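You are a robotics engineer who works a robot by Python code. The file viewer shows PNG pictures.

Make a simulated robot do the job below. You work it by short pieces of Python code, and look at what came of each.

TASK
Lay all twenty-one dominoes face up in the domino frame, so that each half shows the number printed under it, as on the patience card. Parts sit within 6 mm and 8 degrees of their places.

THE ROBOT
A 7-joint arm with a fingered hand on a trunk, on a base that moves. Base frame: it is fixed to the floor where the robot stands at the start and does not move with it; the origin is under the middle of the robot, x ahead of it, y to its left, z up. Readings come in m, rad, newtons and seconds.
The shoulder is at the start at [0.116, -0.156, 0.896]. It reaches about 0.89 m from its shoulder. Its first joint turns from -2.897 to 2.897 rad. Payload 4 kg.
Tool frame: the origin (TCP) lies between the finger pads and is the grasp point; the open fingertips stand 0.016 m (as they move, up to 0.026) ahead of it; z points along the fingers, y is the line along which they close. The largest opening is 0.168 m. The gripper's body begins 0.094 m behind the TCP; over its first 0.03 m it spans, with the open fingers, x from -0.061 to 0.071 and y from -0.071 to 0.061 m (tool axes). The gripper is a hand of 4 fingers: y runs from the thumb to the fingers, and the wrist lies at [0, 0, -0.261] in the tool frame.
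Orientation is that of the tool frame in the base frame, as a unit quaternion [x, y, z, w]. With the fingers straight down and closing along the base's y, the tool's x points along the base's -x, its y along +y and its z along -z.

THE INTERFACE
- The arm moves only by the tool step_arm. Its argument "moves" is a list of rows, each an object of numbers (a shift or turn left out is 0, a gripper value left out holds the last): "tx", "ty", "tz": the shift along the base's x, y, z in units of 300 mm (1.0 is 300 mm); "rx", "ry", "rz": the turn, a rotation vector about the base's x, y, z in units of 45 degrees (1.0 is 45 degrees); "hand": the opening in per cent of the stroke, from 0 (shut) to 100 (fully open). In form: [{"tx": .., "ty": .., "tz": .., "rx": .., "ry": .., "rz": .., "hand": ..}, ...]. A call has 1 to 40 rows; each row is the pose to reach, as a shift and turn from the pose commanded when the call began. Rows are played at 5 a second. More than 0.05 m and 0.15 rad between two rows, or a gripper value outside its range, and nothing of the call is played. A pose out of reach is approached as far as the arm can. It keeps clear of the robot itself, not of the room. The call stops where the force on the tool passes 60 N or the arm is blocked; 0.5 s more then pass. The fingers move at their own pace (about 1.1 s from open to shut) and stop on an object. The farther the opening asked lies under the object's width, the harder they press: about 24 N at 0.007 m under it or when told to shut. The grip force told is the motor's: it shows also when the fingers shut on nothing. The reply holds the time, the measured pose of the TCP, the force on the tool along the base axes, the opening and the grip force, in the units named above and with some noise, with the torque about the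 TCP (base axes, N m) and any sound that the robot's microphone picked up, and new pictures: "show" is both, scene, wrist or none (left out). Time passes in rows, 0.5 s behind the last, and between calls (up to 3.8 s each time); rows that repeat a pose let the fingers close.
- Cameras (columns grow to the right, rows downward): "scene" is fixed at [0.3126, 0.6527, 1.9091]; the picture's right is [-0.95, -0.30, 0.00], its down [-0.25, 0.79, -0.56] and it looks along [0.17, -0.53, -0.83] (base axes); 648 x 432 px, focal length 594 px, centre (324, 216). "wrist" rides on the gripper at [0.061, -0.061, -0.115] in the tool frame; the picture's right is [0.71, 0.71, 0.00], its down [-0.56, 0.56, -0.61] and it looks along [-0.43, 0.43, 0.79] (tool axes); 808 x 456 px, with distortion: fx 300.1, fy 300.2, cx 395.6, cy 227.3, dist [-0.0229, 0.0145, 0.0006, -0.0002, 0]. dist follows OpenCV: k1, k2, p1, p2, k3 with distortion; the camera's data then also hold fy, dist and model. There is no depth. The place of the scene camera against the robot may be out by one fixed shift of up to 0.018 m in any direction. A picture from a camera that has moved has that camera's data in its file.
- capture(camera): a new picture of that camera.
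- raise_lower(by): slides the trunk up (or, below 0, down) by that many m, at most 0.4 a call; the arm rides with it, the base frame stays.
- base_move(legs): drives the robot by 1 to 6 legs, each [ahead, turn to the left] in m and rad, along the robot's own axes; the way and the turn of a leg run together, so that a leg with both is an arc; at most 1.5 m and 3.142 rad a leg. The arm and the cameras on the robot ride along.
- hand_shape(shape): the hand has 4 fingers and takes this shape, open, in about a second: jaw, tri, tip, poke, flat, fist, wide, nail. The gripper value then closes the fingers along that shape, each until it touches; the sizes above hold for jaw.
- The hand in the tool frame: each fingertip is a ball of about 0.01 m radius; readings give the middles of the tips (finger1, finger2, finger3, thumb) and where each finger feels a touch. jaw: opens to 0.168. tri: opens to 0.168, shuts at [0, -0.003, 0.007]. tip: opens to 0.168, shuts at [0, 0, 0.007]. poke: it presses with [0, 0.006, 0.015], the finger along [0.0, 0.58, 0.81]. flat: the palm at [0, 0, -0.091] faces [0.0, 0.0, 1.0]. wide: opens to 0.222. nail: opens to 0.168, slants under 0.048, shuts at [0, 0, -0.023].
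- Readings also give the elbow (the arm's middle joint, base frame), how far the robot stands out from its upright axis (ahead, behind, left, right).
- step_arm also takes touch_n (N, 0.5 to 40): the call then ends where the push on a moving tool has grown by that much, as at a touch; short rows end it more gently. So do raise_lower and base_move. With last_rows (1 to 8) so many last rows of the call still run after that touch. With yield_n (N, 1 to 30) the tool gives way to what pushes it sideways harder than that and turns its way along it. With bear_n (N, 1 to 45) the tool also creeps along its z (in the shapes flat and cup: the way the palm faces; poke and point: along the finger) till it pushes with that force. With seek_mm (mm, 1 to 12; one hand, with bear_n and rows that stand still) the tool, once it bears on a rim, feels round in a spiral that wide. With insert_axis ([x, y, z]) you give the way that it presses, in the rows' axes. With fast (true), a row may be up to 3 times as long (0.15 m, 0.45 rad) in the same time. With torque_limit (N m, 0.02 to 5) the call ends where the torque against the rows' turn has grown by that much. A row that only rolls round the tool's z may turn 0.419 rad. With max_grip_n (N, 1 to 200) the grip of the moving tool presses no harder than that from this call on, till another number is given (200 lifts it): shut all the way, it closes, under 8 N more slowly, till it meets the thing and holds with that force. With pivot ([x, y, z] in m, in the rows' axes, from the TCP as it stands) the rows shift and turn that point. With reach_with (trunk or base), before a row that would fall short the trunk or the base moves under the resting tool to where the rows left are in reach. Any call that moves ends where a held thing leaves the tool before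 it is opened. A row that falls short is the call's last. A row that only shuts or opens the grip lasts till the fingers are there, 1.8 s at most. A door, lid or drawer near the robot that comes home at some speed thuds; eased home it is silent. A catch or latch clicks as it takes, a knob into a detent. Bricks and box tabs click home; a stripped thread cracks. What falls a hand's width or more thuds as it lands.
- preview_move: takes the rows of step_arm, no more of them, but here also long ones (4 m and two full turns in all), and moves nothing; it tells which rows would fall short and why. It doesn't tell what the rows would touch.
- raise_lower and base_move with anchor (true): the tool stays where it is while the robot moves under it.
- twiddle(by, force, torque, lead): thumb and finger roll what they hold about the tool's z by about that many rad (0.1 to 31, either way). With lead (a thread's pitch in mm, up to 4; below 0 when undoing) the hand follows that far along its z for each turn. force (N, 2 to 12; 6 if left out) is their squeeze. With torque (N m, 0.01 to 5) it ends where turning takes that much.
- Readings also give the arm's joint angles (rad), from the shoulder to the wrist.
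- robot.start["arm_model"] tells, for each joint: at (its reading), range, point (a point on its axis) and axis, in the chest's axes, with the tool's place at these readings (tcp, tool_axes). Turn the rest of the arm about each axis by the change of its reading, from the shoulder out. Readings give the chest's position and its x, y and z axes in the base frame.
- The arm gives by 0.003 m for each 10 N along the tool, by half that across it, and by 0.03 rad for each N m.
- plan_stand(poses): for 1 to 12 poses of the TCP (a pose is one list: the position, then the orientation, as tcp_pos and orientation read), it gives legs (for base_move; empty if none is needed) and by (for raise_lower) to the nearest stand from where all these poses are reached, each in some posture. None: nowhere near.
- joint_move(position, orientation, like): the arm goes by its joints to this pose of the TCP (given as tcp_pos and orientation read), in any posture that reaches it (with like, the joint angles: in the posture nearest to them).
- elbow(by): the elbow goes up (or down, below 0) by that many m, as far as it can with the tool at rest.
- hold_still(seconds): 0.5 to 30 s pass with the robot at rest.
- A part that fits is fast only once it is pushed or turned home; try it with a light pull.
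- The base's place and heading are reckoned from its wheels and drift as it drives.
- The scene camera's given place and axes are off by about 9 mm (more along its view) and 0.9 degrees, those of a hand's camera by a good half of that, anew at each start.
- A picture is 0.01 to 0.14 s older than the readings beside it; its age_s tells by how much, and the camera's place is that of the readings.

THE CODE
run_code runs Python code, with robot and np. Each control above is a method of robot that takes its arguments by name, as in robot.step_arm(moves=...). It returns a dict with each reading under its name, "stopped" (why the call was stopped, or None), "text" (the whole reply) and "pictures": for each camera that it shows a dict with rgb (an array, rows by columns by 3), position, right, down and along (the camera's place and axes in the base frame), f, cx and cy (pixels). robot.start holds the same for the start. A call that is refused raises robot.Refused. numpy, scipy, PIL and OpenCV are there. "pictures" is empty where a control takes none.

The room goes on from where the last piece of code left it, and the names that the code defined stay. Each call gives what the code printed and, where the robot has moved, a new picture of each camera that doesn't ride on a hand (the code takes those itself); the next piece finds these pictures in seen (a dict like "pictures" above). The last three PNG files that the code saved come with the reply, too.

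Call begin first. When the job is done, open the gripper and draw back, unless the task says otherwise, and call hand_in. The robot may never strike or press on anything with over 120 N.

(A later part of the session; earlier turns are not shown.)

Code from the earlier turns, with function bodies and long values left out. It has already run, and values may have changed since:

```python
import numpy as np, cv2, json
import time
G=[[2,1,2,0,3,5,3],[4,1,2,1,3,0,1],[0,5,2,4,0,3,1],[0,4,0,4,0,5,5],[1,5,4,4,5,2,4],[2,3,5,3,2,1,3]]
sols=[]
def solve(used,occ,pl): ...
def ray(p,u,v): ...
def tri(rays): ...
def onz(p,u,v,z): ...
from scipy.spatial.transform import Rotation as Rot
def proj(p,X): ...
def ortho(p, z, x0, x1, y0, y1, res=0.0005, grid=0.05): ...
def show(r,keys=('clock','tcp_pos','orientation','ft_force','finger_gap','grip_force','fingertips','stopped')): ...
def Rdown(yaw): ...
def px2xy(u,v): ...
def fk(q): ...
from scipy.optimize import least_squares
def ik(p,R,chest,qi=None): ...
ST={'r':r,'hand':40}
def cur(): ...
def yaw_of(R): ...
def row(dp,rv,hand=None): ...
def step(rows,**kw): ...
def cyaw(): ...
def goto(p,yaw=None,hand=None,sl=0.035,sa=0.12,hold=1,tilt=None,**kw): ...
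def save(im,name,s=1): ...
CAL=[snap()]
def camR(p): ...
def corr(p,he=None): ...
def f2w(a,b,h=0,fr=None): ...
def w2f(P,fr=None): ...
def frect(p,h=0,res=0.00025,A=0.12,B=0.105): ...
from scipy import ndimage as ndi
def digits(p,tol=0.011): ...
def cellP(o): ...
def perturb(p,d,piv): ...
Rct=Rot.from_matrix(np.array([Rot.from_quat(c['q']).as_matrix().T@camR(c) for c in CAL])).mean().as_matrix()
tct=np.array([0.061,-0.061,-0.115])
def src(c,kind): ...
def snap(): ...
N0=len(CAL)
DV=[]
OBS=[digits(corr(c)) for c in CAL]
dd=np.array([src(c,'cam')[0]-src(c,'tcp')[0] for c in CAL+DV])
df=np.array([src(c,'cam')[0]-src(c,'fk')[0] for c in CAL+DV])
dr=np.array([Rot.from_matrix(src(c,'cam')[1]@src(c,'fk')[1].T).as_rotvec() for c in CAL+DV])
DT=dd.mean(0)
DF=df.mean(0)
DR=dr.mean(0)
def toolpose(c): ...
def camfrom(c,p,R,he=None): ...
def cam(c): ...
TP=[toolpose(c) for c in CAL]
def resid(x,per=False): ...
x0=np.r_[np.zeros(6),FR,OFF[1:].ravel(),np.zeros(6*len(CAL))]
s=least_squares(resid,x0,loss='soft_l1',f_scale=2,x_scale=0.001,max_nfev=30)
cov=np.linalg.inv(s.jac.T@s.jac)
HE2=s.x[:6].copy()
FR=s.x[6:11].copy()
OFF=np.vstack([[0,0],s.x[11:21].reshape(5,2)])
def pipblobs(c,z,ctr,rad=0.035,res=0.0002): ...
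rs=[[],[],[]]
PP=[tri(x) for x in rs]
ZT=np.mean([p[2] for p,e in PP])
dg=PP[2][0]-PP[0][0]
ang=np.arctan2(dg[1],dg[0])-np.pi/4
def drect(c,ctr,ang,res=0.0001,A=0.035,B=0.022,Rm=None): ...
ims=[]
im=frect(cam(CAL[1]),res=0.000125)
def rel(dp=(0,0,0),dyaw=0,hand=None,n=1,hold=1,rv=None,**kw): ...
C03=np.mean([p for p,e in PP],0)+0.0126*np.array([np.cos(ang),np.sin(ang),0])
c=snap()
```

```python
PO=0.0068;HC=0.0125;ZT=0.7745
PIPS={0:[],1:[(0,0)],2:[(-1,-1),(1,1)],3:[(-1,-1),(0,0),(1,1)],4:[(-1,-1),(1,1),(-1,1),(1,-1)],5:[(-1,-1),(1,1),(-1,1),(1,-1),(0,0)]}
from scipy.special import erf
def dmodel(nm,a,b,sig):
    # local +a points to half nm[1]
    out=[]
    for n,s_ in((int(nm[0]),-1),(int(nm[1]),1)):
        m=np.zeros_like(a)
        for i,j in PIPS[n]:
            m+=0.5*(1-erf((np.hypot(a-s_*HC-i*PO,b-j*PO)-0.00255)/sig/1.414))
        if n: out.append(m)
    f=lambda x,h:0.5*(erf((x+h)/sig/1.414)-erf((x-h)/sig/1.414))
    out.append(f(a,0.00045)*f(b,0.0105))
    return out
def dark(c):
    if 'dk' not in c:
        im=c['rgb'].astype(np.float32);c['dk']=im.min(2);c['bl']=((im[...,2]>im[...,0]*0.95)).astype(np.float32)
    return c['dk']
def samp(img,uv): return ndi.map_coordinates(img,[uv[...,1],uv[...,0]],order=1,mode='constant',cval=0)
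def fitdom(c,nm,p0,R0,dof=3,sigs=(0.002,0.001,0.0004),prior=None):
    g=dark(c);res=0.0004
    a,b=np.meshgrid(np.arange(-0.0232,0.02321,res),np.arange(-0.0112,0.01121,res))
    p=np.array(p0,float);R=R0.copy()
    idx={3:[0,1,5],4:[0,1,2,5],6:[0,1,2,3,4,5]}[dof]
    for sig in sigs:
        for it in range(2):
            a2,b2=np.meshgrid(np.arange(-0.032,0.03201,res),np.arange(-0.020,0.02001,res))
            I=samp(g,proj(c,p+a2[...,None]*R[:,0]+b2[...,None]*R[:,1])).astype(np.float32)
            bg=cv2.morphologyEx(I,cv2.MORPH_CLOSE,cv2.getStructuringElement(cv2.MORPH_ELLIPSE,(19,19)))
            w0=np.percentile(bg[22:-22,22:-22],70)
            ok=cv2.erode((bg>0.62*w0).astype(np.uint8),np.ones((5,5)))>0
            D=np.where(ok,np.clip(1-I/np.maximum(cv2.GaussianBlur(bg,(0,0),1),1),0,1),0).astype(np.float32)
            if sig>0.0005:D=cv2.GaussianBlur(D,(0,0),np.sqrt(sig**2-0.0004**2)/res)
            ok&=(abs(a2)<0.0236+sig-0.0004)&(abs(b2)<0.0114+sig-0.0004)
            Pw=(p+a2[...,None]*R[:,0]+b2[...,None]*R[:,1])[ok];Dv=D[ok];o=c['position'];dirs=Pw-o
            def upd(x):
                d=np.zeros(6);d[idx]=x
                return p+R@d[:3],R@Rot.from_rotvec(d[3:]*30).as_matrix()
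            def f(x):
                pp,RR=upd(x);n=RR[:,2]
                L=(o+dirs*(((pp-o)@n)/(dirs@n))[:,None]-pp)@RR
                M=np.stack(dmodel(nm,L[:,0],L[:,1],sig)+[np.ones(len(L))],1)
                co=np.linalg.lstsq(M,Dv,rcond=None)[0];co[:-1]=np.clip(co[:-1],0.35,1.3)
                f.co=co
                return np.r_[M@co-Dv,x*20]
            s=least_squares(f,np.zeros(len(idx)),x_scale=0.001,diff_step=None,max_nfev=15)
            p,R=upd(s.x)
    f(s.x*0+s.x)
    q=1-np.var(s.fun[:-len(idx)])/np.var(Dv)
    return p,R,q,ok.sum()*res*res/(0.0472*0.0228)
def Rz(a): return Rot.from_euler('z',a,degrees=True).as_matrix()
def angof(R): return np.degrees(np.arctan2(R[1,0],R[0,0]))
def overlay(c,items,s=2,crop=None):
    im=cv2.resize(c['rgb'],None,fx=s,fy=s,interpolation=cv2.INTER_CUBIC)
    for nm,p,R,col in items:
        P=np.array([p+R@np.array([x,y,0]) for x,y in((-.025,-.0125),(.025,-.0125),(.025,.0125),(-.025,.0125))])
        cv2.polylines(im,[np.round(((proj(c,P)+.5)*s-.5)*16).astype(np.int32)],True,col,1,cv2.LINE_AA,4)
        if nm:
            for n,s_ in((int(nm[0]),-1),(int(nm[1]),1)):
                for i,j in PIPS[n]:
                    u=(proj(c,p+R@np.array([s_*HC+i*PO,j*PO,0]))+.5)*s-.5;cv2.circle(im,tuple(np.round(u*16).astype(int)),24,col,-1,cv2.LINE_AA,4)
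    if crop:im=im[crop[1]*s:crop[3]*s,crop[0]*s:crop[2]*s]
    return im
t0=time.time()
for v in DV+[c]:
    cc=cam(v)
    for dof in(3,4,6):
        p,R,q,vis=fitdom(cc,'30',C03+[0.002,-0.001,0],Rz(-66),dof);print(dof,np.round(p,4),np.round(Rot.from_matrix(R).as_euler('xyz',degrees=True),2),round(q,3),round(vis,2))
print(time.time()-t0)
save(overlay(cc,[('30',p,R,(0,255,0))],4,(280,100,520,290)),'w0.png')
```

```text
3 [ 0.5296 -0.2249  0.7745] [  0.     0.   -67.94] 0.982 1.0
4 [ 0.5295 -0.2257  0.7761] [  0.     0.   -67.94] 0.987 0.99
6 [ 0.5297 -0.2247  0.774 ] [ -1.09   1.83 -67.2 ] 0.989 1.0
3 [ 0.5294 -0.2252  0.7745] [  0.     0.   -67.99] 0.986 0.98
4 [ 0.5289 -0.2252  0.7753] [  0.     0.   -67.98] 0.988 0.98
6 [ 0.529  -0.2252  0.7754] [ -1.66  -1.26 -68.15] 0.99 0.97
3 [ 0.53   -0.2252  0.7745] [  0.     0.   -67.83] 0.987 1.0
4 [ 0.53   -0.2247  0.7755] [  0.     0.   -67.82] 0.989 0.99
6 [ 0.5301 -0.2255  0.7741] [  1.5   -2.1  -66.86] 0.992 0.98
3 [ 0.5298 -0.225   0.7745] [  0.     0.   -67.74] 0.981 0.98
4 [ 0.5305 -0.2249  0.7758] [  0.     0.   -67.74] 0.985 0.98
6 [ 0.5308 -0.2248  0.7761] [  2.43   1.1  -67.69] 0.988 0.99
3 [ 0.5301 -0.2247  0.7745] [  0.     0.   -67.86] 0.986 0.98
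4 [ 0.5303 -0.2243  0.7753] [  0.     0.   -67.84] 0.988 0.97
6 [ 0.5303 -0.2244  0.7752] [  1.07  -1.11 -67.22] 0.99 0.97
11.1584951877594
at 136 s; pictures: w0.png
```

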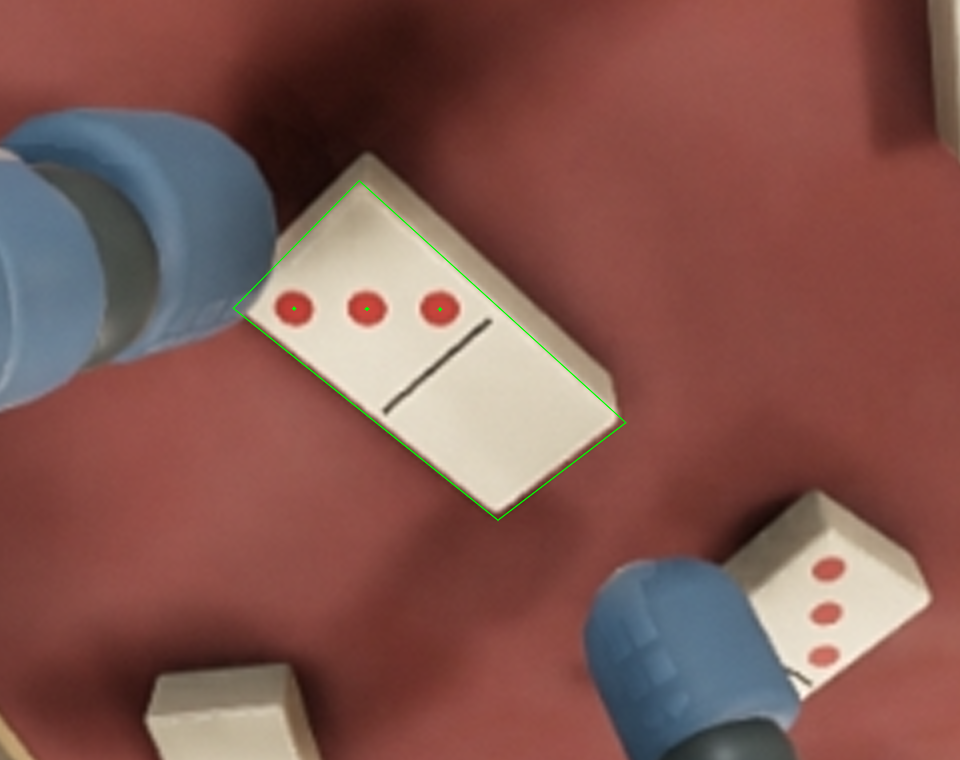

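```python
p,R,q,vis=fitdom(cc,'30',C03,Rz(-67.9),3)
d=p-cc['tp'];dy=(angof(R)-90)-yaw_of(Rot.from_matrix(cc['tR']));print(d,dy, cc['tR'][:,2])
r=rel([d[0],d[1],-0.012],dy,n=2,hold=2);show(r)
r=rel([0,0,-0.016],n=16,hold=0,touch_n=2);print(r['text'])
c=snap();print(ST['r']['text']);print(toolpose(c)[0])
save(overlay(cam(c),[],4,(280,100,520,290)),'w0.png')
```

```text
[-0.00114371  0.00194918 -0.0261799 ] -0.12390655483073942 [-1.38485997e-03 -3.43370178e-04 -9.99998982e-01]
{'clock': 137.2, 'tcp_pos': [0.5285, -0.2259, 0.7882], 'orientation': [0.981, 0.192, -0.002, -0.001], 'ft_force': [-0.4, 0.7, 0.1], 'finger_gap': 0.0612, 'grip_force': 0.0, 'fingertips': [[0.1245, 0.0003, -0.0134], [0.0009, 0.0408, 0.0073], [-0.1237, -0.0004, -0.0118], [0.0006, -0.0401, 0.0066]], 'stopped': None}
STOPPED stopped in row 11: the force on the tool changed by as much as was asked; the commanded pose now lies on the row's line, as far along as the tool got
clock: 140.0
tcp_pos: [0.5293, -0.2252, 0.7799]
orientation: [0.981, 0.193, -0.001, 0.001]
ft_force: [-1.1, 0.4, -0.2]
ft_torque: [-0.05, 0.03, 0.0]
finger_gap: 0.0614
grip_force: 0.1
shape: tip
fingertips: [[0.1245, 0.0003, -0.0134], [0.0009, 0.0408, 0.0073], [-0.1237, -0.0004, -0.0118], [0.0006, -0.0401, 0.0066]]
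touch: [-, [0.0026, 0.0429, 0.018], -, -]
joint angles: [1.152, -0.929, 0.236, 2.145, 0.002, 0.763, 0.955]
elbow: [0.3106, -0.1717, 1.2228]
joints allow a turn about the tool's z of: [2.094, -4.014]
trunk travel left (down, up): [-0.461, 0.129]
robot x, y, heading: [0.0925, -0.0008, -0.004]
stands out: [0.57, 0.255, 0.267, 0.305]
chest position: [0.09, -0.0011, 0.9761]
chest axes: [[1.0, -0.0022, 0.0], [0.0022, 1.0, 0.0], [0.0, 0.0, 1.0]]
stopped in row 11: the force on the tool changed by as much as was asked; the commanded pose now lies on the row's line, as far along as the tool got
clock: 140.5
tcp_pos: [0.5294, -0.2253, 0.7797]
orientation: [0.981, 0.193, -0.001, 0.001]
ft_force: [-0.1, -0.1, -0.1]
mean force: [0.11, 0.09, -0.07]
ft_torque: [-0.01, -0.02, 0.0]
finger_gap: 0.0633
grip_force: 0.1
shape: tip
fingertips: [[0.1245, 0.0003, -0.0134], [-0.0004, 0.0411, 0.0056], [-0.1237, -0.0004, -0.0118], [0.0006, -0.0401, 0.0066]]
joint angles: [1.152, -0.929, 0.236, 2.145, 0.0, 0.763, 0.955]
elbow: [0.3123, -0.1742, 1.2248]
trunk travel left (down, up): [-0.461, 0.129]
robot x, y, heading: [0.0925, -0.0008, -0.004]
stands out: [0.57, 0.255, 0.267, 0.306]
chest position: [0.09, -0.0011, 0.9761]
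chest axes: [[1.0, -0.0022, 0.0], [0.0022, 1.0, 0.0001], [0.0, -0.0001, 1.0]]
[ 0.52893656 -0.2246972   0.77948252]
at 140 s; pictures: scene, w0.png
```

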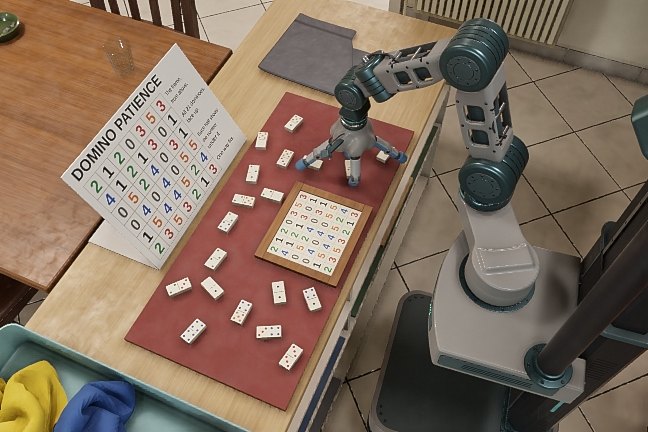

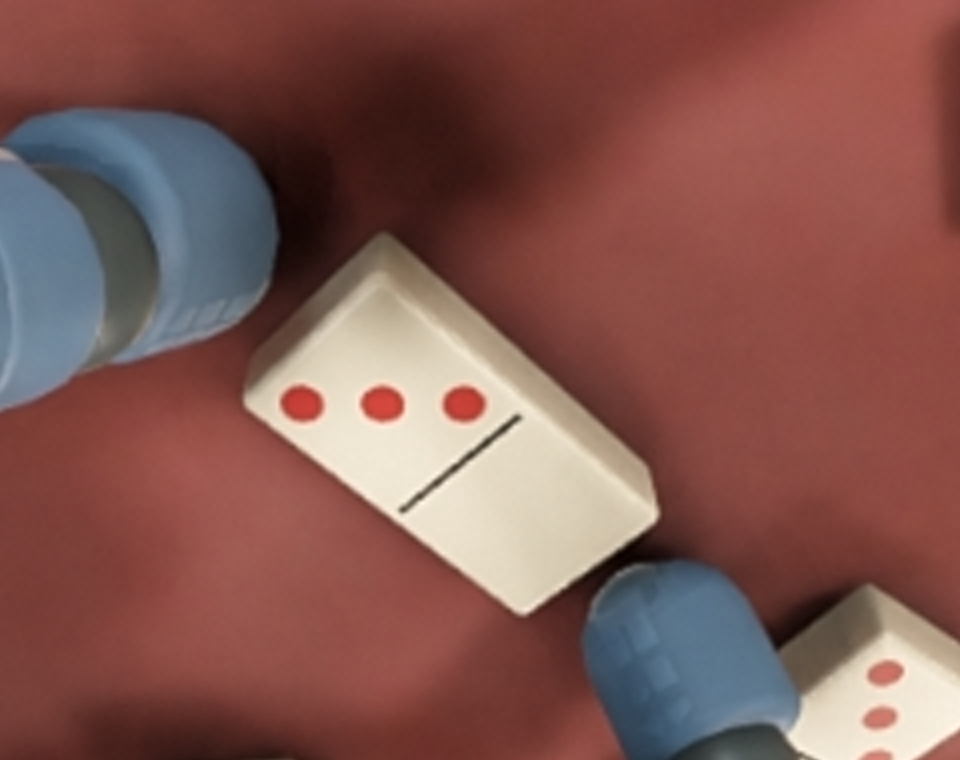

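```python
c0=cam(c);p0,R0,q,vis=fitdom(c0,'30',p,R,3);print('in tool before',np.round(c0['tR'].T@(p0-c0['tp'])*1000,2))
rel([0,0,0.0006],hold=1)
r=rel(hand=24,hold=5,max_grip_n=6);print(r['text'])
c=snap();c1=cam(c);print(ST['r']['text'])
for dof in (3,4,6):
    p,R,q,vis=fitdom(c1,'30',p0,R0,dof);print(dof,np.round(p,4),np.round(c1['tR'].T@(p-c1['tp'])*1000,2),np.round(Rot.from_matrix(R).as_euler('xyz',degrees=True),2),round(q,3),round(vis,2))
save(overlay(c1,[],4,(280,100,520,290)),'w0.png')
```

```text
in tool before [1.01 0.78 5.  ]
clock: 143.2
tcp_pos: [0.5291, -0.2253, 0.7797]
orientation: [0.981, 0.193, -0.001, 0.0]
ft_force: [0.5, 0.1, 0.2]
mean force: [0.14, 0.11, 0.11]
ft_torque: [0.0, -0.01, 0.01]
finger_gap: 0.0469
grip_force: 6.3
shape: tip
fingertips: [[0.0992, -0.0001, 0.0034], [-0.0002, 0.032, 0.0067], [-0.0988, -0.0004, 0.0046], [0.0005, -0.0323, 0.0072]]
touch: [-, [0.0008, 0.0251, 0.0072], -, [-0.0001, -0.0251, 0.0073]]
joint angles: [1.152, -0.927, 0.234, 2.143, 0.0, 0.766, 0.955]
elbow: [0.312, -0.1718, 1.2228]
joints allow a turn about the tool's z of: [2.094, -4.014]
trunk travel left (down, up): [-0.461, 0.129]
robot x, y, heading: [0.0925, -0.0008, -0.004]
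stands out: [0.545, 0.255, 0.267, 0.3]
chest position: [0.09, -0.0011, 0.9761]
chest axes: [[1.0, -0.0022, 0.0], [0.0022, 1.0, 0.0], [0.0, 0.0, 1.0]]
clock: 143.7
tcp_pos: [0.5291, -0.2253, 0.7797]
orientation: [0.981, 0.193, -0.001, 0.0]
ft_force: [0.2, -0.7, -0.5]
mean force: [0.13, 0.24, 0.5]
ft_torque: [0.05, 0.01, 0.01]
finger_gap: 0.0469
grip_force: 6.3
shape: tip
fingertips: [[0.0981, 0.0003, 0.0052], [-0.0002, 0.032, 0.0067], [-0.0988, -0.0004, 0.0046], [0.0005, -0.0323, 0.0072]]
touch: [-, [-0.0002, 0.0254, 0.0071], -, [0.0009, -0.0247, 0.0066]]
joint angles: [1.152, -0.927, 0.234, 2.143, 0.0, 0.766, 0.955]
elbow: [0.312, -0.1718, 1.2228]
trunk travel left (down, up): [-0.461, 0.129]
robot x, y, heading: [0.0925, -0.0008, -0.004]
stands out: [0.544, 0.255, 0.267, 0.3]
chest position: [0.09, -0.0011, 0.9761]
chest axes: [[1.0, -0.0022, 0.0], [0.0022, 1.0, 0.0], [0.0, 0.0, 1.0]]
3 [ 0.53   -0.2237  0.7745] [ 1.25 -0.69  5.7 ] [  0.     0.   -67.91] 0.978 0.94
4 [ 0.5301 -0.2236  0.7746] [ 1.33 -0.75  5.55] [  0.     0.   -67.91] 0.978 0.94
6 [ 0.5302 -0.2236  0.7747] [ 1.49 -0.77  5.48] [  1.84  -0.64 -66.93] 0.98 0.95
at 144 s; pictures: scene, w0.png
```

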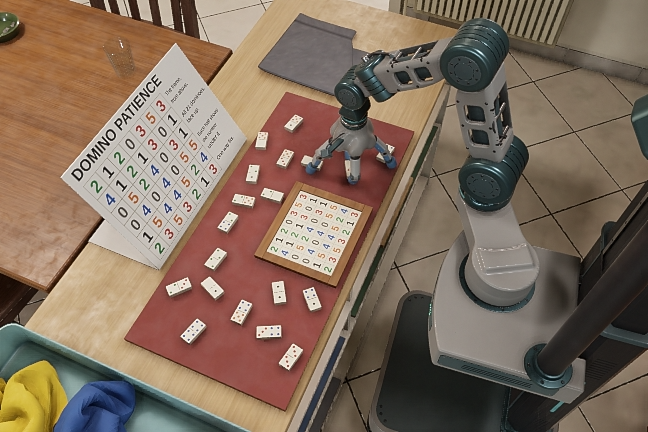

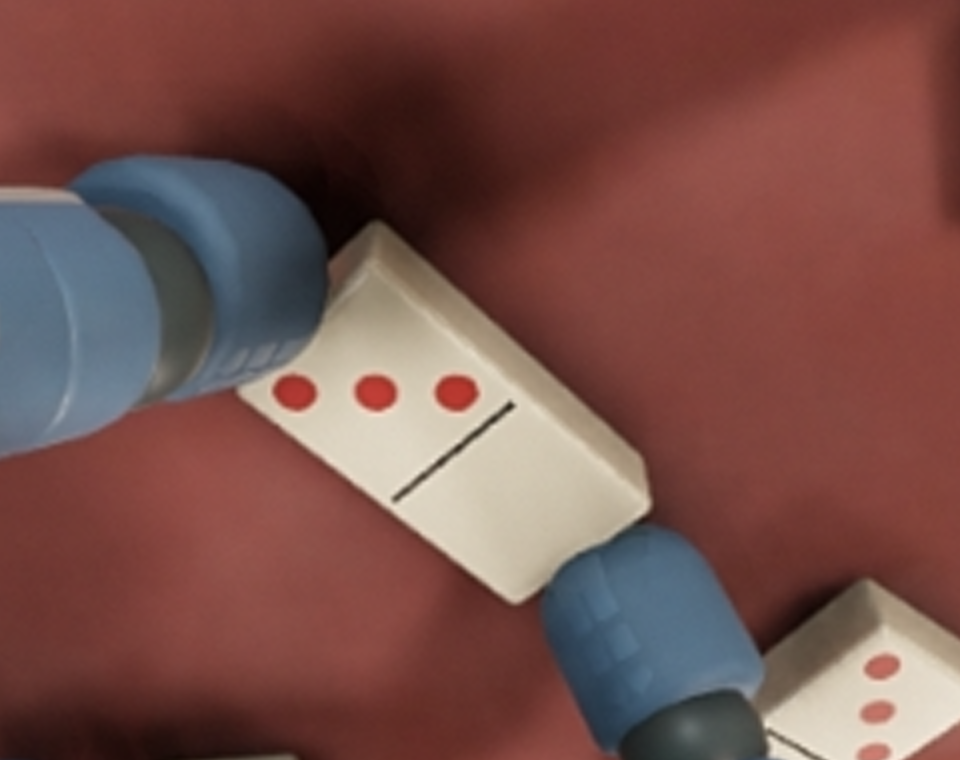

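```python
def fs(r): print(r['clock'],'gap',r['finger_gap'],'F',r['grip_force'],r['fingertips'],r.get('touch'),r['ft_force'])
r=robot.hold_still(seconds=3);fs(r)
for h,mg in((26,6),(28,6),(29,6),(30,6),(31,6),(34,6),(31,2),(29,2),(27.5,2),(25,2),(25,1)):
    r=rel(hand=h,hold=6,max_grip_n=mg);print(h,mg,end=' ');fs(r)
```

```text
146.7 gap 0.0469 F 6.1 [[0.0981, 0.0003, 0.0052], [-0.0002, 0.032, 0.0067], [-0.0988, -0.0004, 0.0046], [0.0005, -0.0323, 0.0072]] [None, [-0.0004, 0.0248, 0.0069], None, [-0.0011, -0.0257, 0.0069]] [0.1, -1.0, 1.3]
26 6 148.2 gap 0.0469 F 5.7 [[0.0981, 0.0003, 0.0052], [-0.0002, 0.032, 0.0067], [-0.0988, -0.0004, 0.0046], [0.0005, -0.0323, 0.0072]] [None, [0.0005, 0.0258, 0.0075], None, [0.0, -0.0252, 0.0066]] [0.5, 0.7, 1.0]
28 6 150.1 gap 0.0481 F 0.0 [[0.0981, 0.0003, 0.0052], [0.0003, 0.033, 0.0054], [-0.0988, -0.0004, 0.0046], [0.0003, -0.0324, 0.0061]] [None, [-0.0008, 0.0246, 0.0074], None, [-0.0003, -0.0244, 0.0066]] [0.6, 0.6, -0.2]
29 6 152.1 gap 0.0478 F 0.0 [[0.0981, 0.0003, 0.0052], [0.0, 0.0335, 0.007], [-0.0988, -0.0004, 0.0046], [0.0005, -0.034, 0.0071]] [None, [-0.0006, 0.0255, 0.0071], None, [0.0004, -0.025, 0.0078]] [-0.8, -0.6, 1.3]
30 6 154.0 gap 0.0509 F 0.1 [[0.0981, 0.0003, 0.0052], [0.0, 0.034, 0.0061], [-0.0988, -0.0004, 0.0046], [0.0, -0.034, 0.0057]] None [0.3, 0.0, -1.0]
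31 6 155.6 gap 0.053 F 0.1 [[0.1232, -0.0002, -0.0121], [0.0004, 0.0348, 0.0054], [-0.1244, -0.0001, -0.0119], [0.0002, -0.0343, 0.0056]] None [0.3, 0.0, 0.6]
34 6 157.2 gap 0.0587 F 0.0 [[0.1237, 0.0, -0.0118], [-0.0004, 0.0384, 0.0063], [-0.1244, -0.0001, -0.0119], [-0.0008, -0.0378, 0.0056]] None [-0.7, 0.2, -0.1]
31 2 159.2 gap 0.0525 F 0.1 [[0.1237, 0.0, -0.0118], [-0.0001, 0.0353, 0.007], [-0.1244, -0.0001, -0.0119], [0.0003, -0.036, 0.0056]] None [-0.4, 0.0, -0.6]
29 2 161.2 gap 0.0481 F 1.0 [[0.1173, -0.0004, -0.0071], [0.0001, 0.0322, 0.0068], [-0.1187, 0.0006, -0.0066], [-0.0003, -0.0335, 0.0074]] [None, [0.0, 0.0236, 0.0068], None, [-0.0007, -0.026, 0.0067]] [-0.4, -0.8, 0.7]
27.5 2 162.7 gap 0.0496 F 2.4 [[0.1194, -0.0002, -0.008], [-0.0008, 0.0318, 0.0069], [-0.1159, 0.0004, -0.006], [-0.0003, -0.0349, 0.0061]] [None, [-0.0006, 0.0228, 0.0068], None, [0.0001, -0.0258, 0.0059]] [-0.1, 0.5, -0.3]
25 2 164.3 gap 0.0496 F 1.5 [[0.1194, -0.0002, -0.008], [-0.0008, 0.0318, 0.0069], [-0.1148, 0.0005, -0.0059], [-0.0003, -0.0349, 0.0061]] [None, [-0.0003, 0.023, 0.0073], None, [-0.0006, -0.0258, 0.0059]] [-0.2, -0.6, -0.7]
25 1 165.8 gap 0.048 F 1.3 [[0.1205, 0.0003, -0.0097], [-0.0002, 0.0324, 0.0069], [-0.1199, 0.0005, -0.0093], [-0.0004, -0.0347, 0.0062]] [None, [-0.0003, 0.0237, 0.0072], None, [-0.0002, -0.0258, 0.0063]] [0.7, -0.2, 0.4]
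at 166 s; pictures: scene
```

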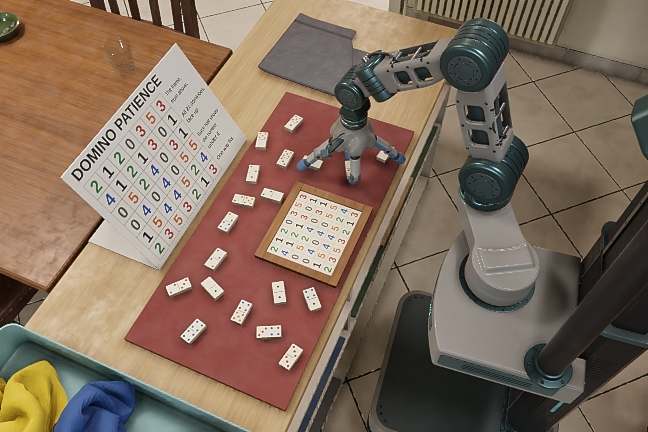

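```python
r=rel(hand=35,hold=4);fs(r)
r=rel(hand=25,hold=8,max_grip_n=2);fs(r)
def inhand(c,nm,pt,Rt,dofs=(4,),verbose=True):
    cc=cam(c)
    for dof in dofs:
        p,R,q,vis=fitdom(cc,nm,cc['tp']+cc['tR']@pt,cc['tR']@Rt,dof)
        a=cc['tR'].T@(p-cc['tp']);A=cc['tR'].T@R
        if verbose:print('inhand',dof,np.round(a*1000,2),'world',np.round(p,4),np.round(Rot.from_matrix(R).as_euler('xyz',degrees=True),2),round(q,3),round(vis,2))
    return a,A,q
c=snap();pt=c1['tR'].T@(p0-c1['tp']);Rt=c1['tR'].T@R0
pt,Rt,q=inhand(c,'30',pt,Rt,(6,4,3));im0=overlay(cam(c),[],3,(280,100,520,290))
r=rel([0,0,0.024],n=4,hold=2);fs(r)
c=snap();fs(ST['r']);inhand(c,'30',pt,Rt,(6,4,3))
save(np.hstack([im0,overlay(cam(c),[],3,(280,100,520,290))]),'w0.png')
```

```text
167.6 gap 0.0585 F 0.0 [[0.1239, 0.0006, -0.0132], [0.0004, 0.0381, 0.0066], [-0.1237, 0.0002, -0.0122], [0.0002, -0.0387, 0.007]] None [-0.4, 0.1, -0.4]
170.0 gap 0.046 F 2.4 [[0.119, 0.0, -0.0092], [0.0002, 0.0318, 0.0061], [-0.1199, -0.0004, -0.0087], [0.0006, -0.0343, 0.0072]] [None, [0.0004, 0.0236, 0.0075], None, [0.0007, -0.026, 0.0068]] [0.2, 0.0, 0.9]
inhand 6 [ 1.34 -1.4   5.36] world [ 0.5298 -0.2231  0.7748] [  1.79  -1.21 -67.06] 0.978 0.97
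inhand 4 [ 1.29 -1.46  5.29] world [ 0.5298 -0.223   0.7748] [-1.000e-02 -3.000e-02 -6.814e+01] 0.973 0.96
inhand 3 [ 1.08 -1.28  5.7 ] world [ 0.5296 -0.2233  0.7744] [-1.000e-02 -3.000e-02 -6.814e+01] 0.974 0.96
171.8 gap 0.046 F 2.2 [[0.1204, -0.0001, -0.0094], [0.0002, 0.0318, 0.0061], [-0.1199, -0.0004, -0.0087], [0.0006, -0.0343, 0.0072]] [None, [-0.0001, 0.0237, 0.0075], None, [0.0003, -0.0258, 0.0066]] [-0.6, 0.1, 0.6]
172.3 gap 0.046 F 2.1 [[0.1204, -0.0001, -0.0094], [0.0002, 0.0318, 0.0061], [-0.1199, -0.0004, -0.0087], [0.0006, -0.0343, 0.0072]] [None, [-0.0001, 0.0235, 0.0069], None, [0.0003, -0.0257, 0.0072]] [-0.3, 0.8, 0.2]
inhand 6 [ 1.34 -1.44  5.47] world [ 0.5304 -0.2222  0.7985] [  1.53  -1.59 -67.04] 0.965 0.97
inhand 4 [ 1.39 -1.58  5.27] world [ 0.5304 -0.222   0.7987] [ -0.08  -0.07 -68.11] 0.961 0.96
inhand 3 [ 1.17 -1.38  5.7 ] world [ 0.5303 -0.2223  0.7983] [ -0.08  -0.07 -68.12] 0.962 0.97
at 172 s; pictures: scene, w0.png
```

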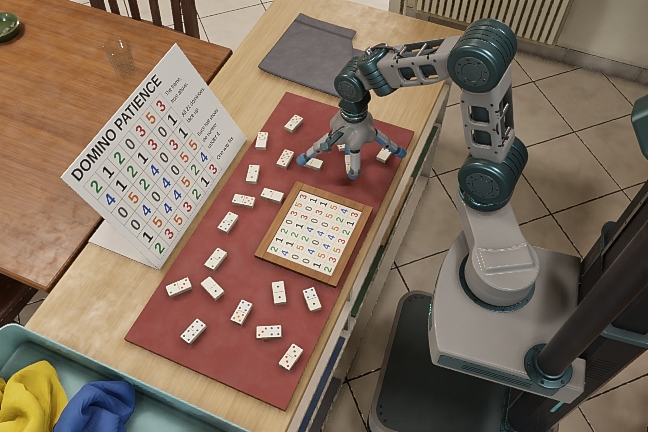

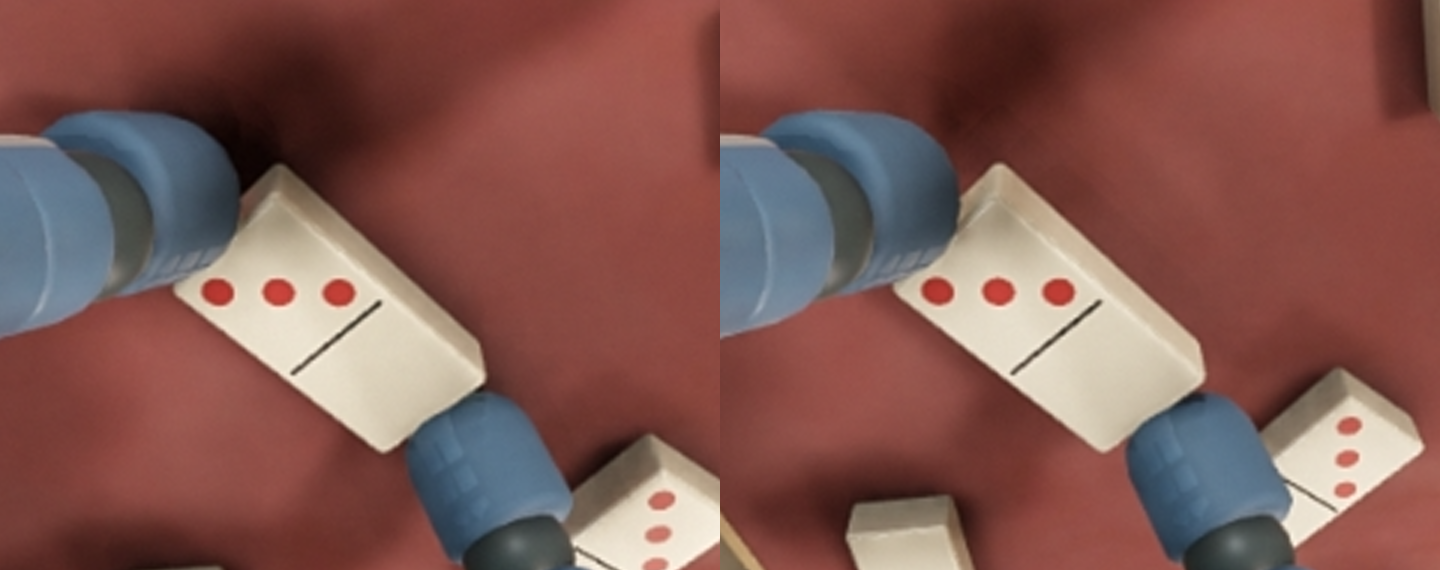

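```python
TH=0.0105
LAY={chr(97+n):(a,b) for n,(a,b) in enumerate(sols[0])}
NM={k:f'{G[a[0]][a[1]]}{G[b[0]][b[1]]}' for k,(a,b) in LAY.items()}   # local +a points from first to second cell
def nominal(k):
    a,b=LAY[k];return np.array([((a[1]+b[1])/2-3)*FR[4],((a[0]+b[0])/2-2.5)*FR[4]])
def nomang(k):
    a,b=LAY[k];return np.degrees(FR[3])+(-90 if a[0]==b[0] else 180)
SH={k:(0,0) for k in LAY}
for k in 'afimot':SH[k]=(-0.7,0)
for k in 'ensu':SH[k]=(0.7,0)
SH.update(g=(0.7,0),h=(0.2,0),b=(-0.65,-0.5),p=(-0.65,0.5),d=(0.45,-0.5),r=(0.65,0.5),c=(0,-0.3),q=(0,0.3),k=(-0.1,0),j=(-0.7,0),l=(0.3,0))
def target(k): return nominal(k)+np.array(SH[k])/1000
PLACED={}   # k -> (p_top, R)
def wrap(a): return (a+180)%360-180
def locate(c,skip=(),verbose=False):
    cc=cam(c);P=[];UV=[]
    cov={x for k in PLACED for x in LAY[k]}
    o={k:v for k,v in digits(cc,0.003).items() if k not in cov}
    if o:
        a,b=cellP(o);e=np.linalg.norm(proj(cc,a)-b,axis=1);g=e<4
        P+=list(a[g]);UV+=list(b[g])
    nd=len(P);fits={}
    for k,(p,R) in PLACED.items():
        if k in skip:continue
        u=proj(cc,p)
        if not(150<u[0]<650 and 15<u[1]<370):continue
        pf,Rf,q,vis=fitdom(cc,NM[k],p,R,3,sigs=(0.0008,0.0004))
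        if q>0.88 and vis>0.85 and np.linalg.norm(pf-p)<0.003:
            fits[k]=pf
            for s_ in(-1,1):P.append(p+s_*0.0125*R[:,0]);UV.append(proj(cc,pf+s_*0.0125*Rf[:,0]))
    if not P:return cc
    P=np.array(P);UV=np.array(UV);tp,tR=cc['tp'],cc['tR']
    mk=lambda d:camfrom(c,tp+d[:3],Rot.from_rotvec(d[3:]).as_matrix()@tR)
    s=least_squares(lambda d:np.r_[(proj(mk(d),P)-UV).ravel()/0.2,d/np.array([.0005]*3+[.0012]*3)],np.zeros(6),x_scale=0.001,loss='soft_l1',f_scale=1.5)
    if verbose:print('  locate: digits',nd,'doms',''.join(fits),'corr',np.round(s.x*1000,2),'rms',round(np.std(s.fun[:-6])*0.2,2))
    return mk(s.x)
HELD={}
def heldpose(cc,dof=3):
    p,R,q,vis=fitdom(cc,HELD['nm'],cc['tp']+cc['tR']@HELD['pt'],cc['tR']@HELD['Rt'],dof,sigs=(0.001,0.0004))
    return p,R,q,vis
def measure(k,verbose=True,tgt=None):
    c=snap();cc=locate(c,verbose=verbose);p,R,q,vis=heldpose(cc)
    t=target(k) if tgt is None else tgt
    e=w2f(p)-t;ea=wrap(angof(R)-nomang(k));h=p[2]-TH-FR[2]
    if verbose:print(f'  {k} err a,b mm',np.round(e*1000,2),'ang',round(ea,2),'h',round(h*1000,1),'q',round(q,3),round(vis,2),'inhand',np.round(cc['tR'].T@(p-cc['tp'])*1000,2),'side z',c['tips'][0][2],c['tips'][2][2])
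    ST['cc']=cc;ST['hp']=(p,R)
    return f2w(*t)[:2]-p[:2],-ea,h,q
a,A,q=inhand(c,'30',pt,Rt,(3,))
HELD.update(nm='03',pt=a,Rt=A@Rz(180))
def carry(k,z=0.812,zt=0.835):
    cp,cR=cur();y0=cyaw()
    y1=y0+wrap(nomang(k)-angof(Rdown(y0).as_matrix()@HELD['Rt']))
    if y1>85:y1-=360
    if y1<-235:y1+=360
    P=f2w(*target(k))-Rdown(y1).as_matrix()@HELD['pt']
    goto([cp[0],cp[1],zt],hold=0,sl=0.015)
    goto([P[0],P[1],zt],y1,sl=0.025,sa=0.1,hold=0)
    return goto([P[0],P[1],z],y1,sl=0.012,hold=2)
r=carry('g');fs(r);print(cyaw(),r['joint angles'])
d,da,h,q=measure('g')
def showpl(k,name='w0.png',s=3,crop=(200,30,620,330)):
    cc=ST['cc'];it=[(None,f2w(*target(k),TH),Rz(nomang(k)),(255,0,255))]
    if HELD:it.append((HELD['nm'],*ST['hp'],(0,255,0)))
    save(overlay(cc,it,s,crop),name)
showpl('g')
```

```text
inhand 3 [ 1.17 -1.38  5.7 ] world [ 0.5303 -0.2223  0.7983] [ -0.08  -0.07 -68.12] 0.962 0.97
177.0 gap 0.046 F 1.4 [[0.1204, -0.0001, -0.0094], [0.0002, 0.0318, 0.0061], [-0.1199, -0.0004, -0.0087], [0.0006, -0.0343, 0.0072]] [None, [0.0002, 0.0245, 0.0065], None, [-0.0008, -0.0262, 0.0064]] [-0.3, -0.2, 0.0]
-96.16187177314623 [0.923, -1.093, 0.202, 2.053, 0.002, 0.887, 0.272]
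  locate: digits 17 doms  corr [ 0.61  0.3   0.34  0.01 -0.33 -0.92] rms 0.35
  g err a,b mm [-0.52  1.6 ] ang -0.28 h 23.5 q 0.967 0.97 inhand [ 1.18 -1.38  5.7 ] side z -0.0094 -0.0087
at 178 s; pictures: scene, w0.png
```

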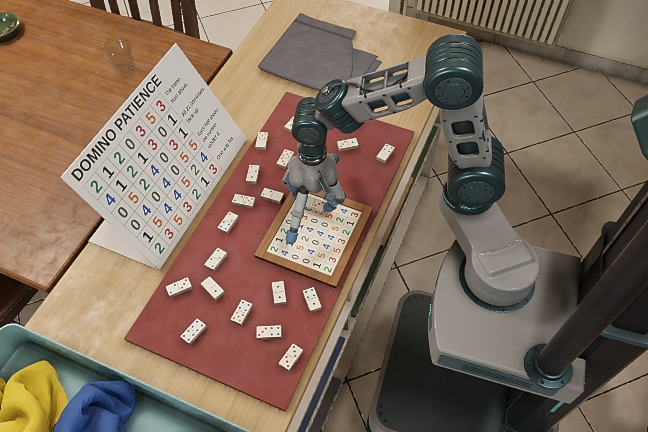

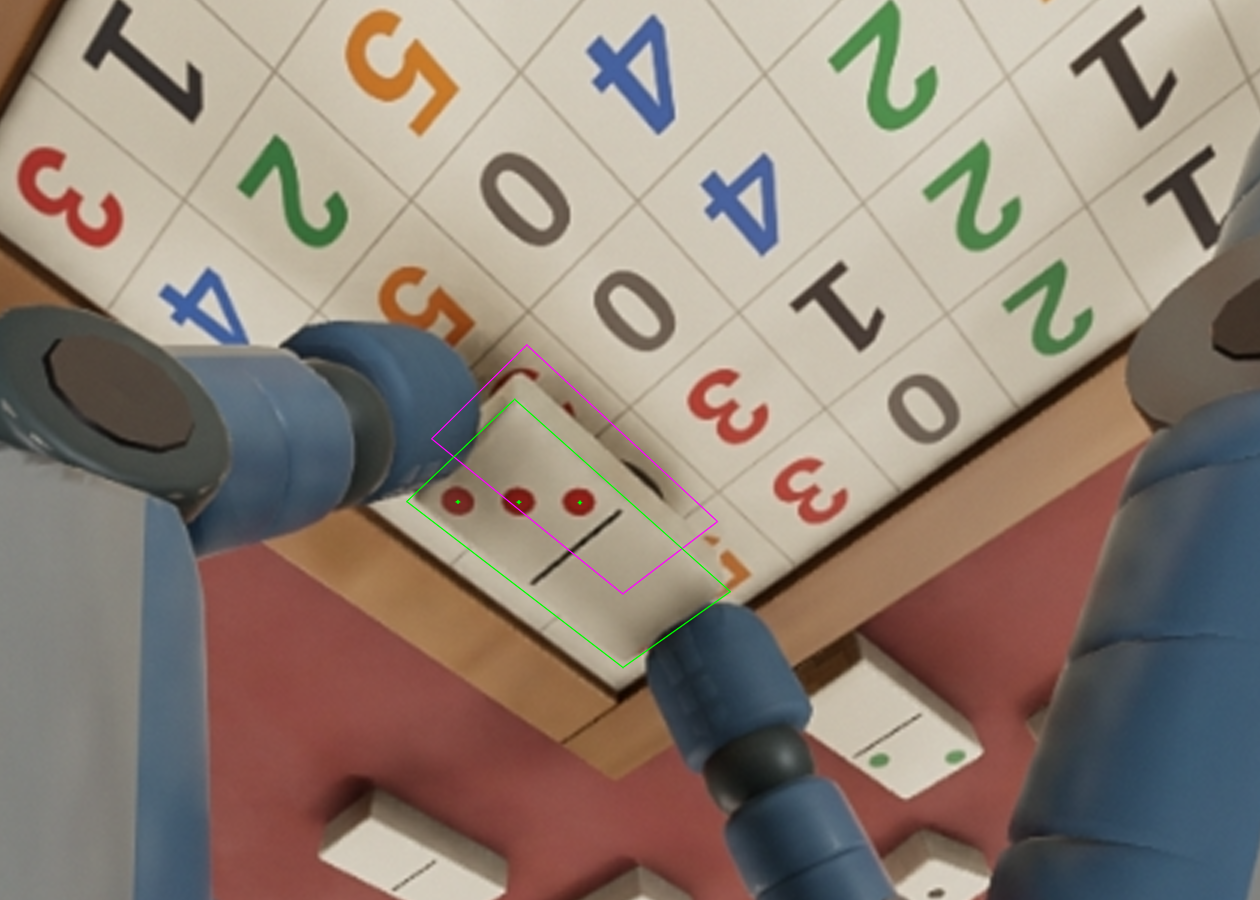

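```python
r=rel([d[0],d[1],-(h-0.012)],da,n=2,hold=2);d,da,h,q=measure('g')
r=rel([d[0],d[1],-(h-0.003)],da,n=3,hold=2);d,da,h,q=measure('g')
r=rel([d[0],d[1],0],da,n=1,hold=2);d,da,h,q=measure('g')
r=rel([0,0,-(h+0.0015)],n=6,hold=0,touch_n=1.5);fs(r);d,da,h,q=measure('g');fs(ST['r']);print(ST['r']['mean force'])
showpl('g')
```

```text
locate: digits 16 doms  corr [-0.53  0.17  0.14 -0.89  0.3  -0.17] rms 0.14
  g err a,b mm [0.   0.02] ang 0.27 h 11.9 q 0.966 0.97 inhand [ 1.19 -1.38  5.7 ] side z -0.0094 -0.0087
  locate: digits 18 doms  corr [ 0.03  0.12  0.4  -0.05  0.1  -0.94] rms 0.45
  g err a,b mm [ 0.8  -0.74] ang 0.27 h 3.2 q 0.967 0.97 inhand [ 1.19 -1.38  5.7 ] side z -0.0094 -0.0087
  locate: digits 18 doms  corr [-0.11  0.11  0.76 -0.3   0.15 -0.48] rms 0.45
  g err a,b mm [0.29 0.56] ang -0.25 h 3.1 q 0.967 0.97 inhand [ 1.19 -1.38  5.7 ] side z -0.0094 -0.0087
STOPPED stopped in row 5: the force on the tool changed by as much as was asked; the commanded pose now lies on the row's line, as far along as the tool got
183.3 gap 0.0455 F 1.9 [[0.1204, -0.0001, -0.0094], [0.0002, 0.0318, 0.0061], [-0.1199, -0.0004, -0.0087], [0.0006, -0.0343, 0.0072]] [None, [-0.0004, 0.0238, 0.0069], None, [-0.0001, -0.0255, 0.0067]] [-0.3, 0.2, 0.4]
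  locate: digits 18 doms  corr [ 0.12  0.23  0.24 -0.42  0.66 -0.17] rms 0.43
  g err a,b mm [-0.31  0.61] ang -0.26 h 1.4 q 0.969 0.97 inhand [ 0.85 -1.45  5.7 ] side z -0.0094 -0.0087
183.8 gap 0.0455 F 2.5 [[0.1204, -0.0001, -0.0094], [0.0002, 0.0318, 0.0061], [-0.1199, -0.0004, -0.0087], [0.0006, -0.0343, 0.0072]] [None, [0.0, 0.0237, 0.0065], None, [0.0005, -0.0255, 0.0061]] [0.0, 0.2, 0.4]
[0.39, -0.64, 0.34]
at 184 s; pictures: scene, w0.png
```

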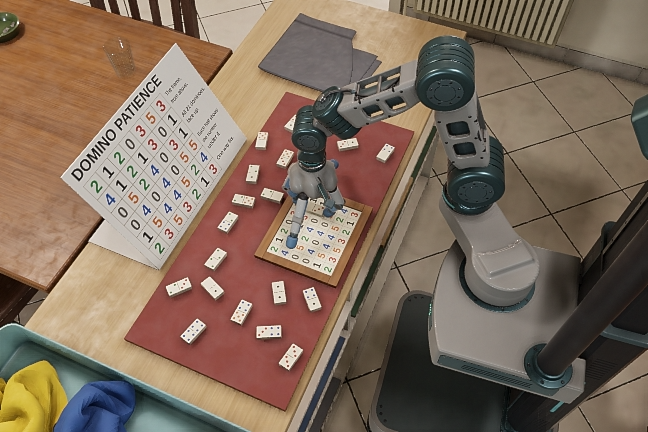

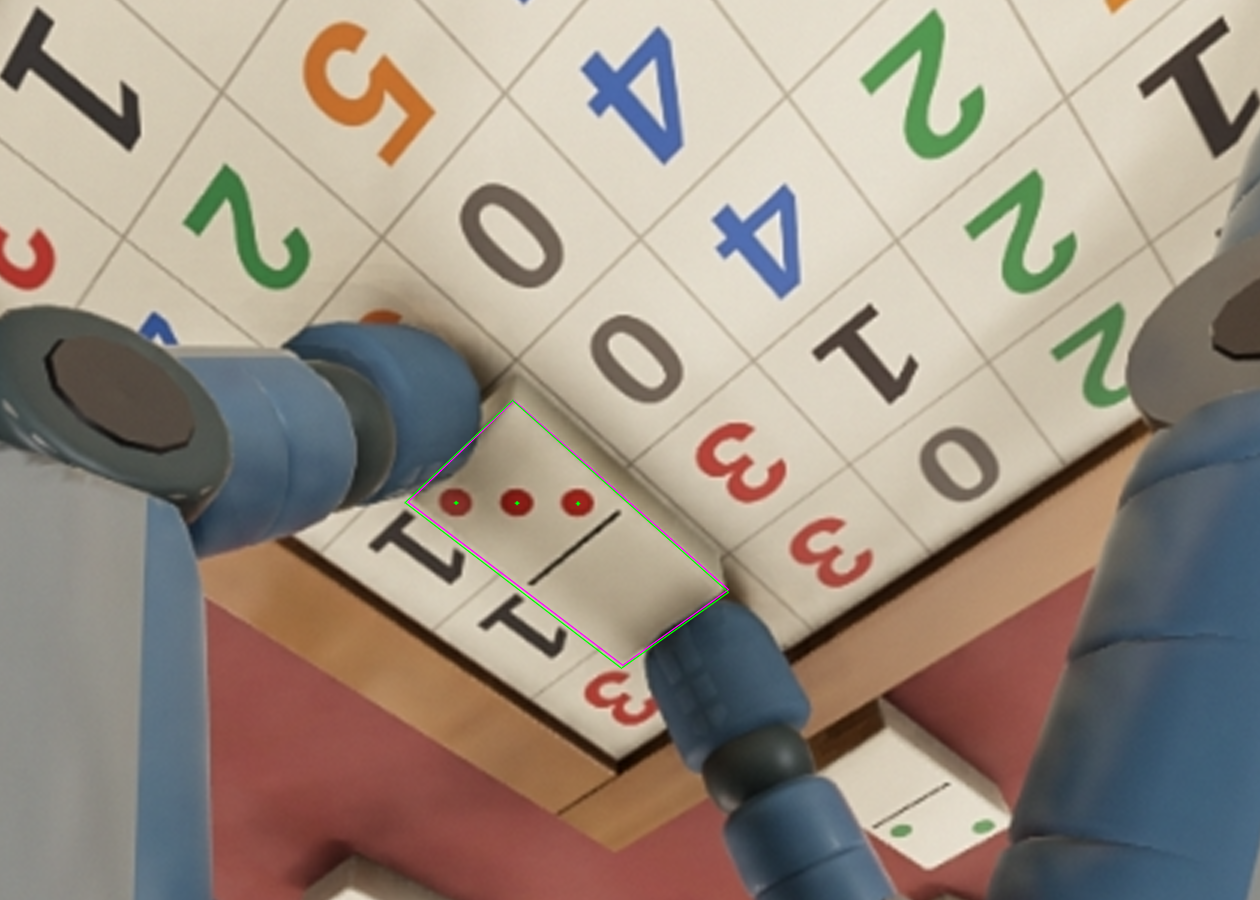

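```python
TH=0.012
r=rel([d[0]*0.7,d[1]*0.7,0.0003],0,n=1,hold=2);d,da,h,q=measure('g')
r=rel(hand=34,hold=3);fs(r)
def check(k,c=None,dof=3):
    c=snap() if c is None else c
    cc=locate(c,skip=(k,))
    p0,R0=PLACED.get(k,(f2w(*target(k),TH),Rz(nomang(k))))
    p0=np.array([p0[0],p0[1],FR[2]+TH])
    p,R,q,vis=fitdom(cc,NM[k],p0,R0,dof,sigs=(0.0015,0.0008,0.0004))
    print(f'  laid {k} {NM[k]} vs target',np.round((w2f(p)-target(k))*1000,2),'vs nominal',np.round((w2f(p)-nominal(k))*1000,2),'ang',round(wrap(angof(R)-nomang(k)),2),'dz',round((p[2]-FR[2]-TH)*1000,2),'q',round(q,3),round(vis,2))
    ST['cc']=cc
    return p,R,q
check('g')
rel([0,0,0.025],n=4,hold=1);HELD.clear()
c=snap();check('g',c,4);p,R,q=check('g',c);PLACED['g']=(p,R)
showpl('g')
```

```text
locate: digits 18 doms  corr [ 0.12  0.23  0.24 -0.43  0.62 -0.15] rms 0.44
  g err a,b mm [-0.31  0.61] ang -0.26 h -0.1 q 0.968 0.97 inhand [ 0.84 -1.46  5.7 ] side z -0.0094 -0.0087
186.6 gap 0.0562 F 0.1 [[0.1243, -0.0002, -0.0136], [-0.0006, 0.0382, 0.0064], [-0.1238, 0.0, -0.0128], [0.0003, -0.0383, 0.0069]] None [-0.2, -0.3, -0.3]
  laid g 03 vs target [-0.37  0.61] vs nominal [0.33 0.61] ang -0.28 dz 0.0 q 0.972 1.0
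  laid g 03 vs target [-0.82  1.03] vs nominal [-0.12  1.03] ang -0.28 dz 1.12 q 0.928 0.97
  laid g 03 vs target [-0.37  0.6 ] vs nominal [0.33 0.6 ] ang -0.24 dz 0.0 q 0.927 0.98
at 189 s; pictures: scene, w0.png
```

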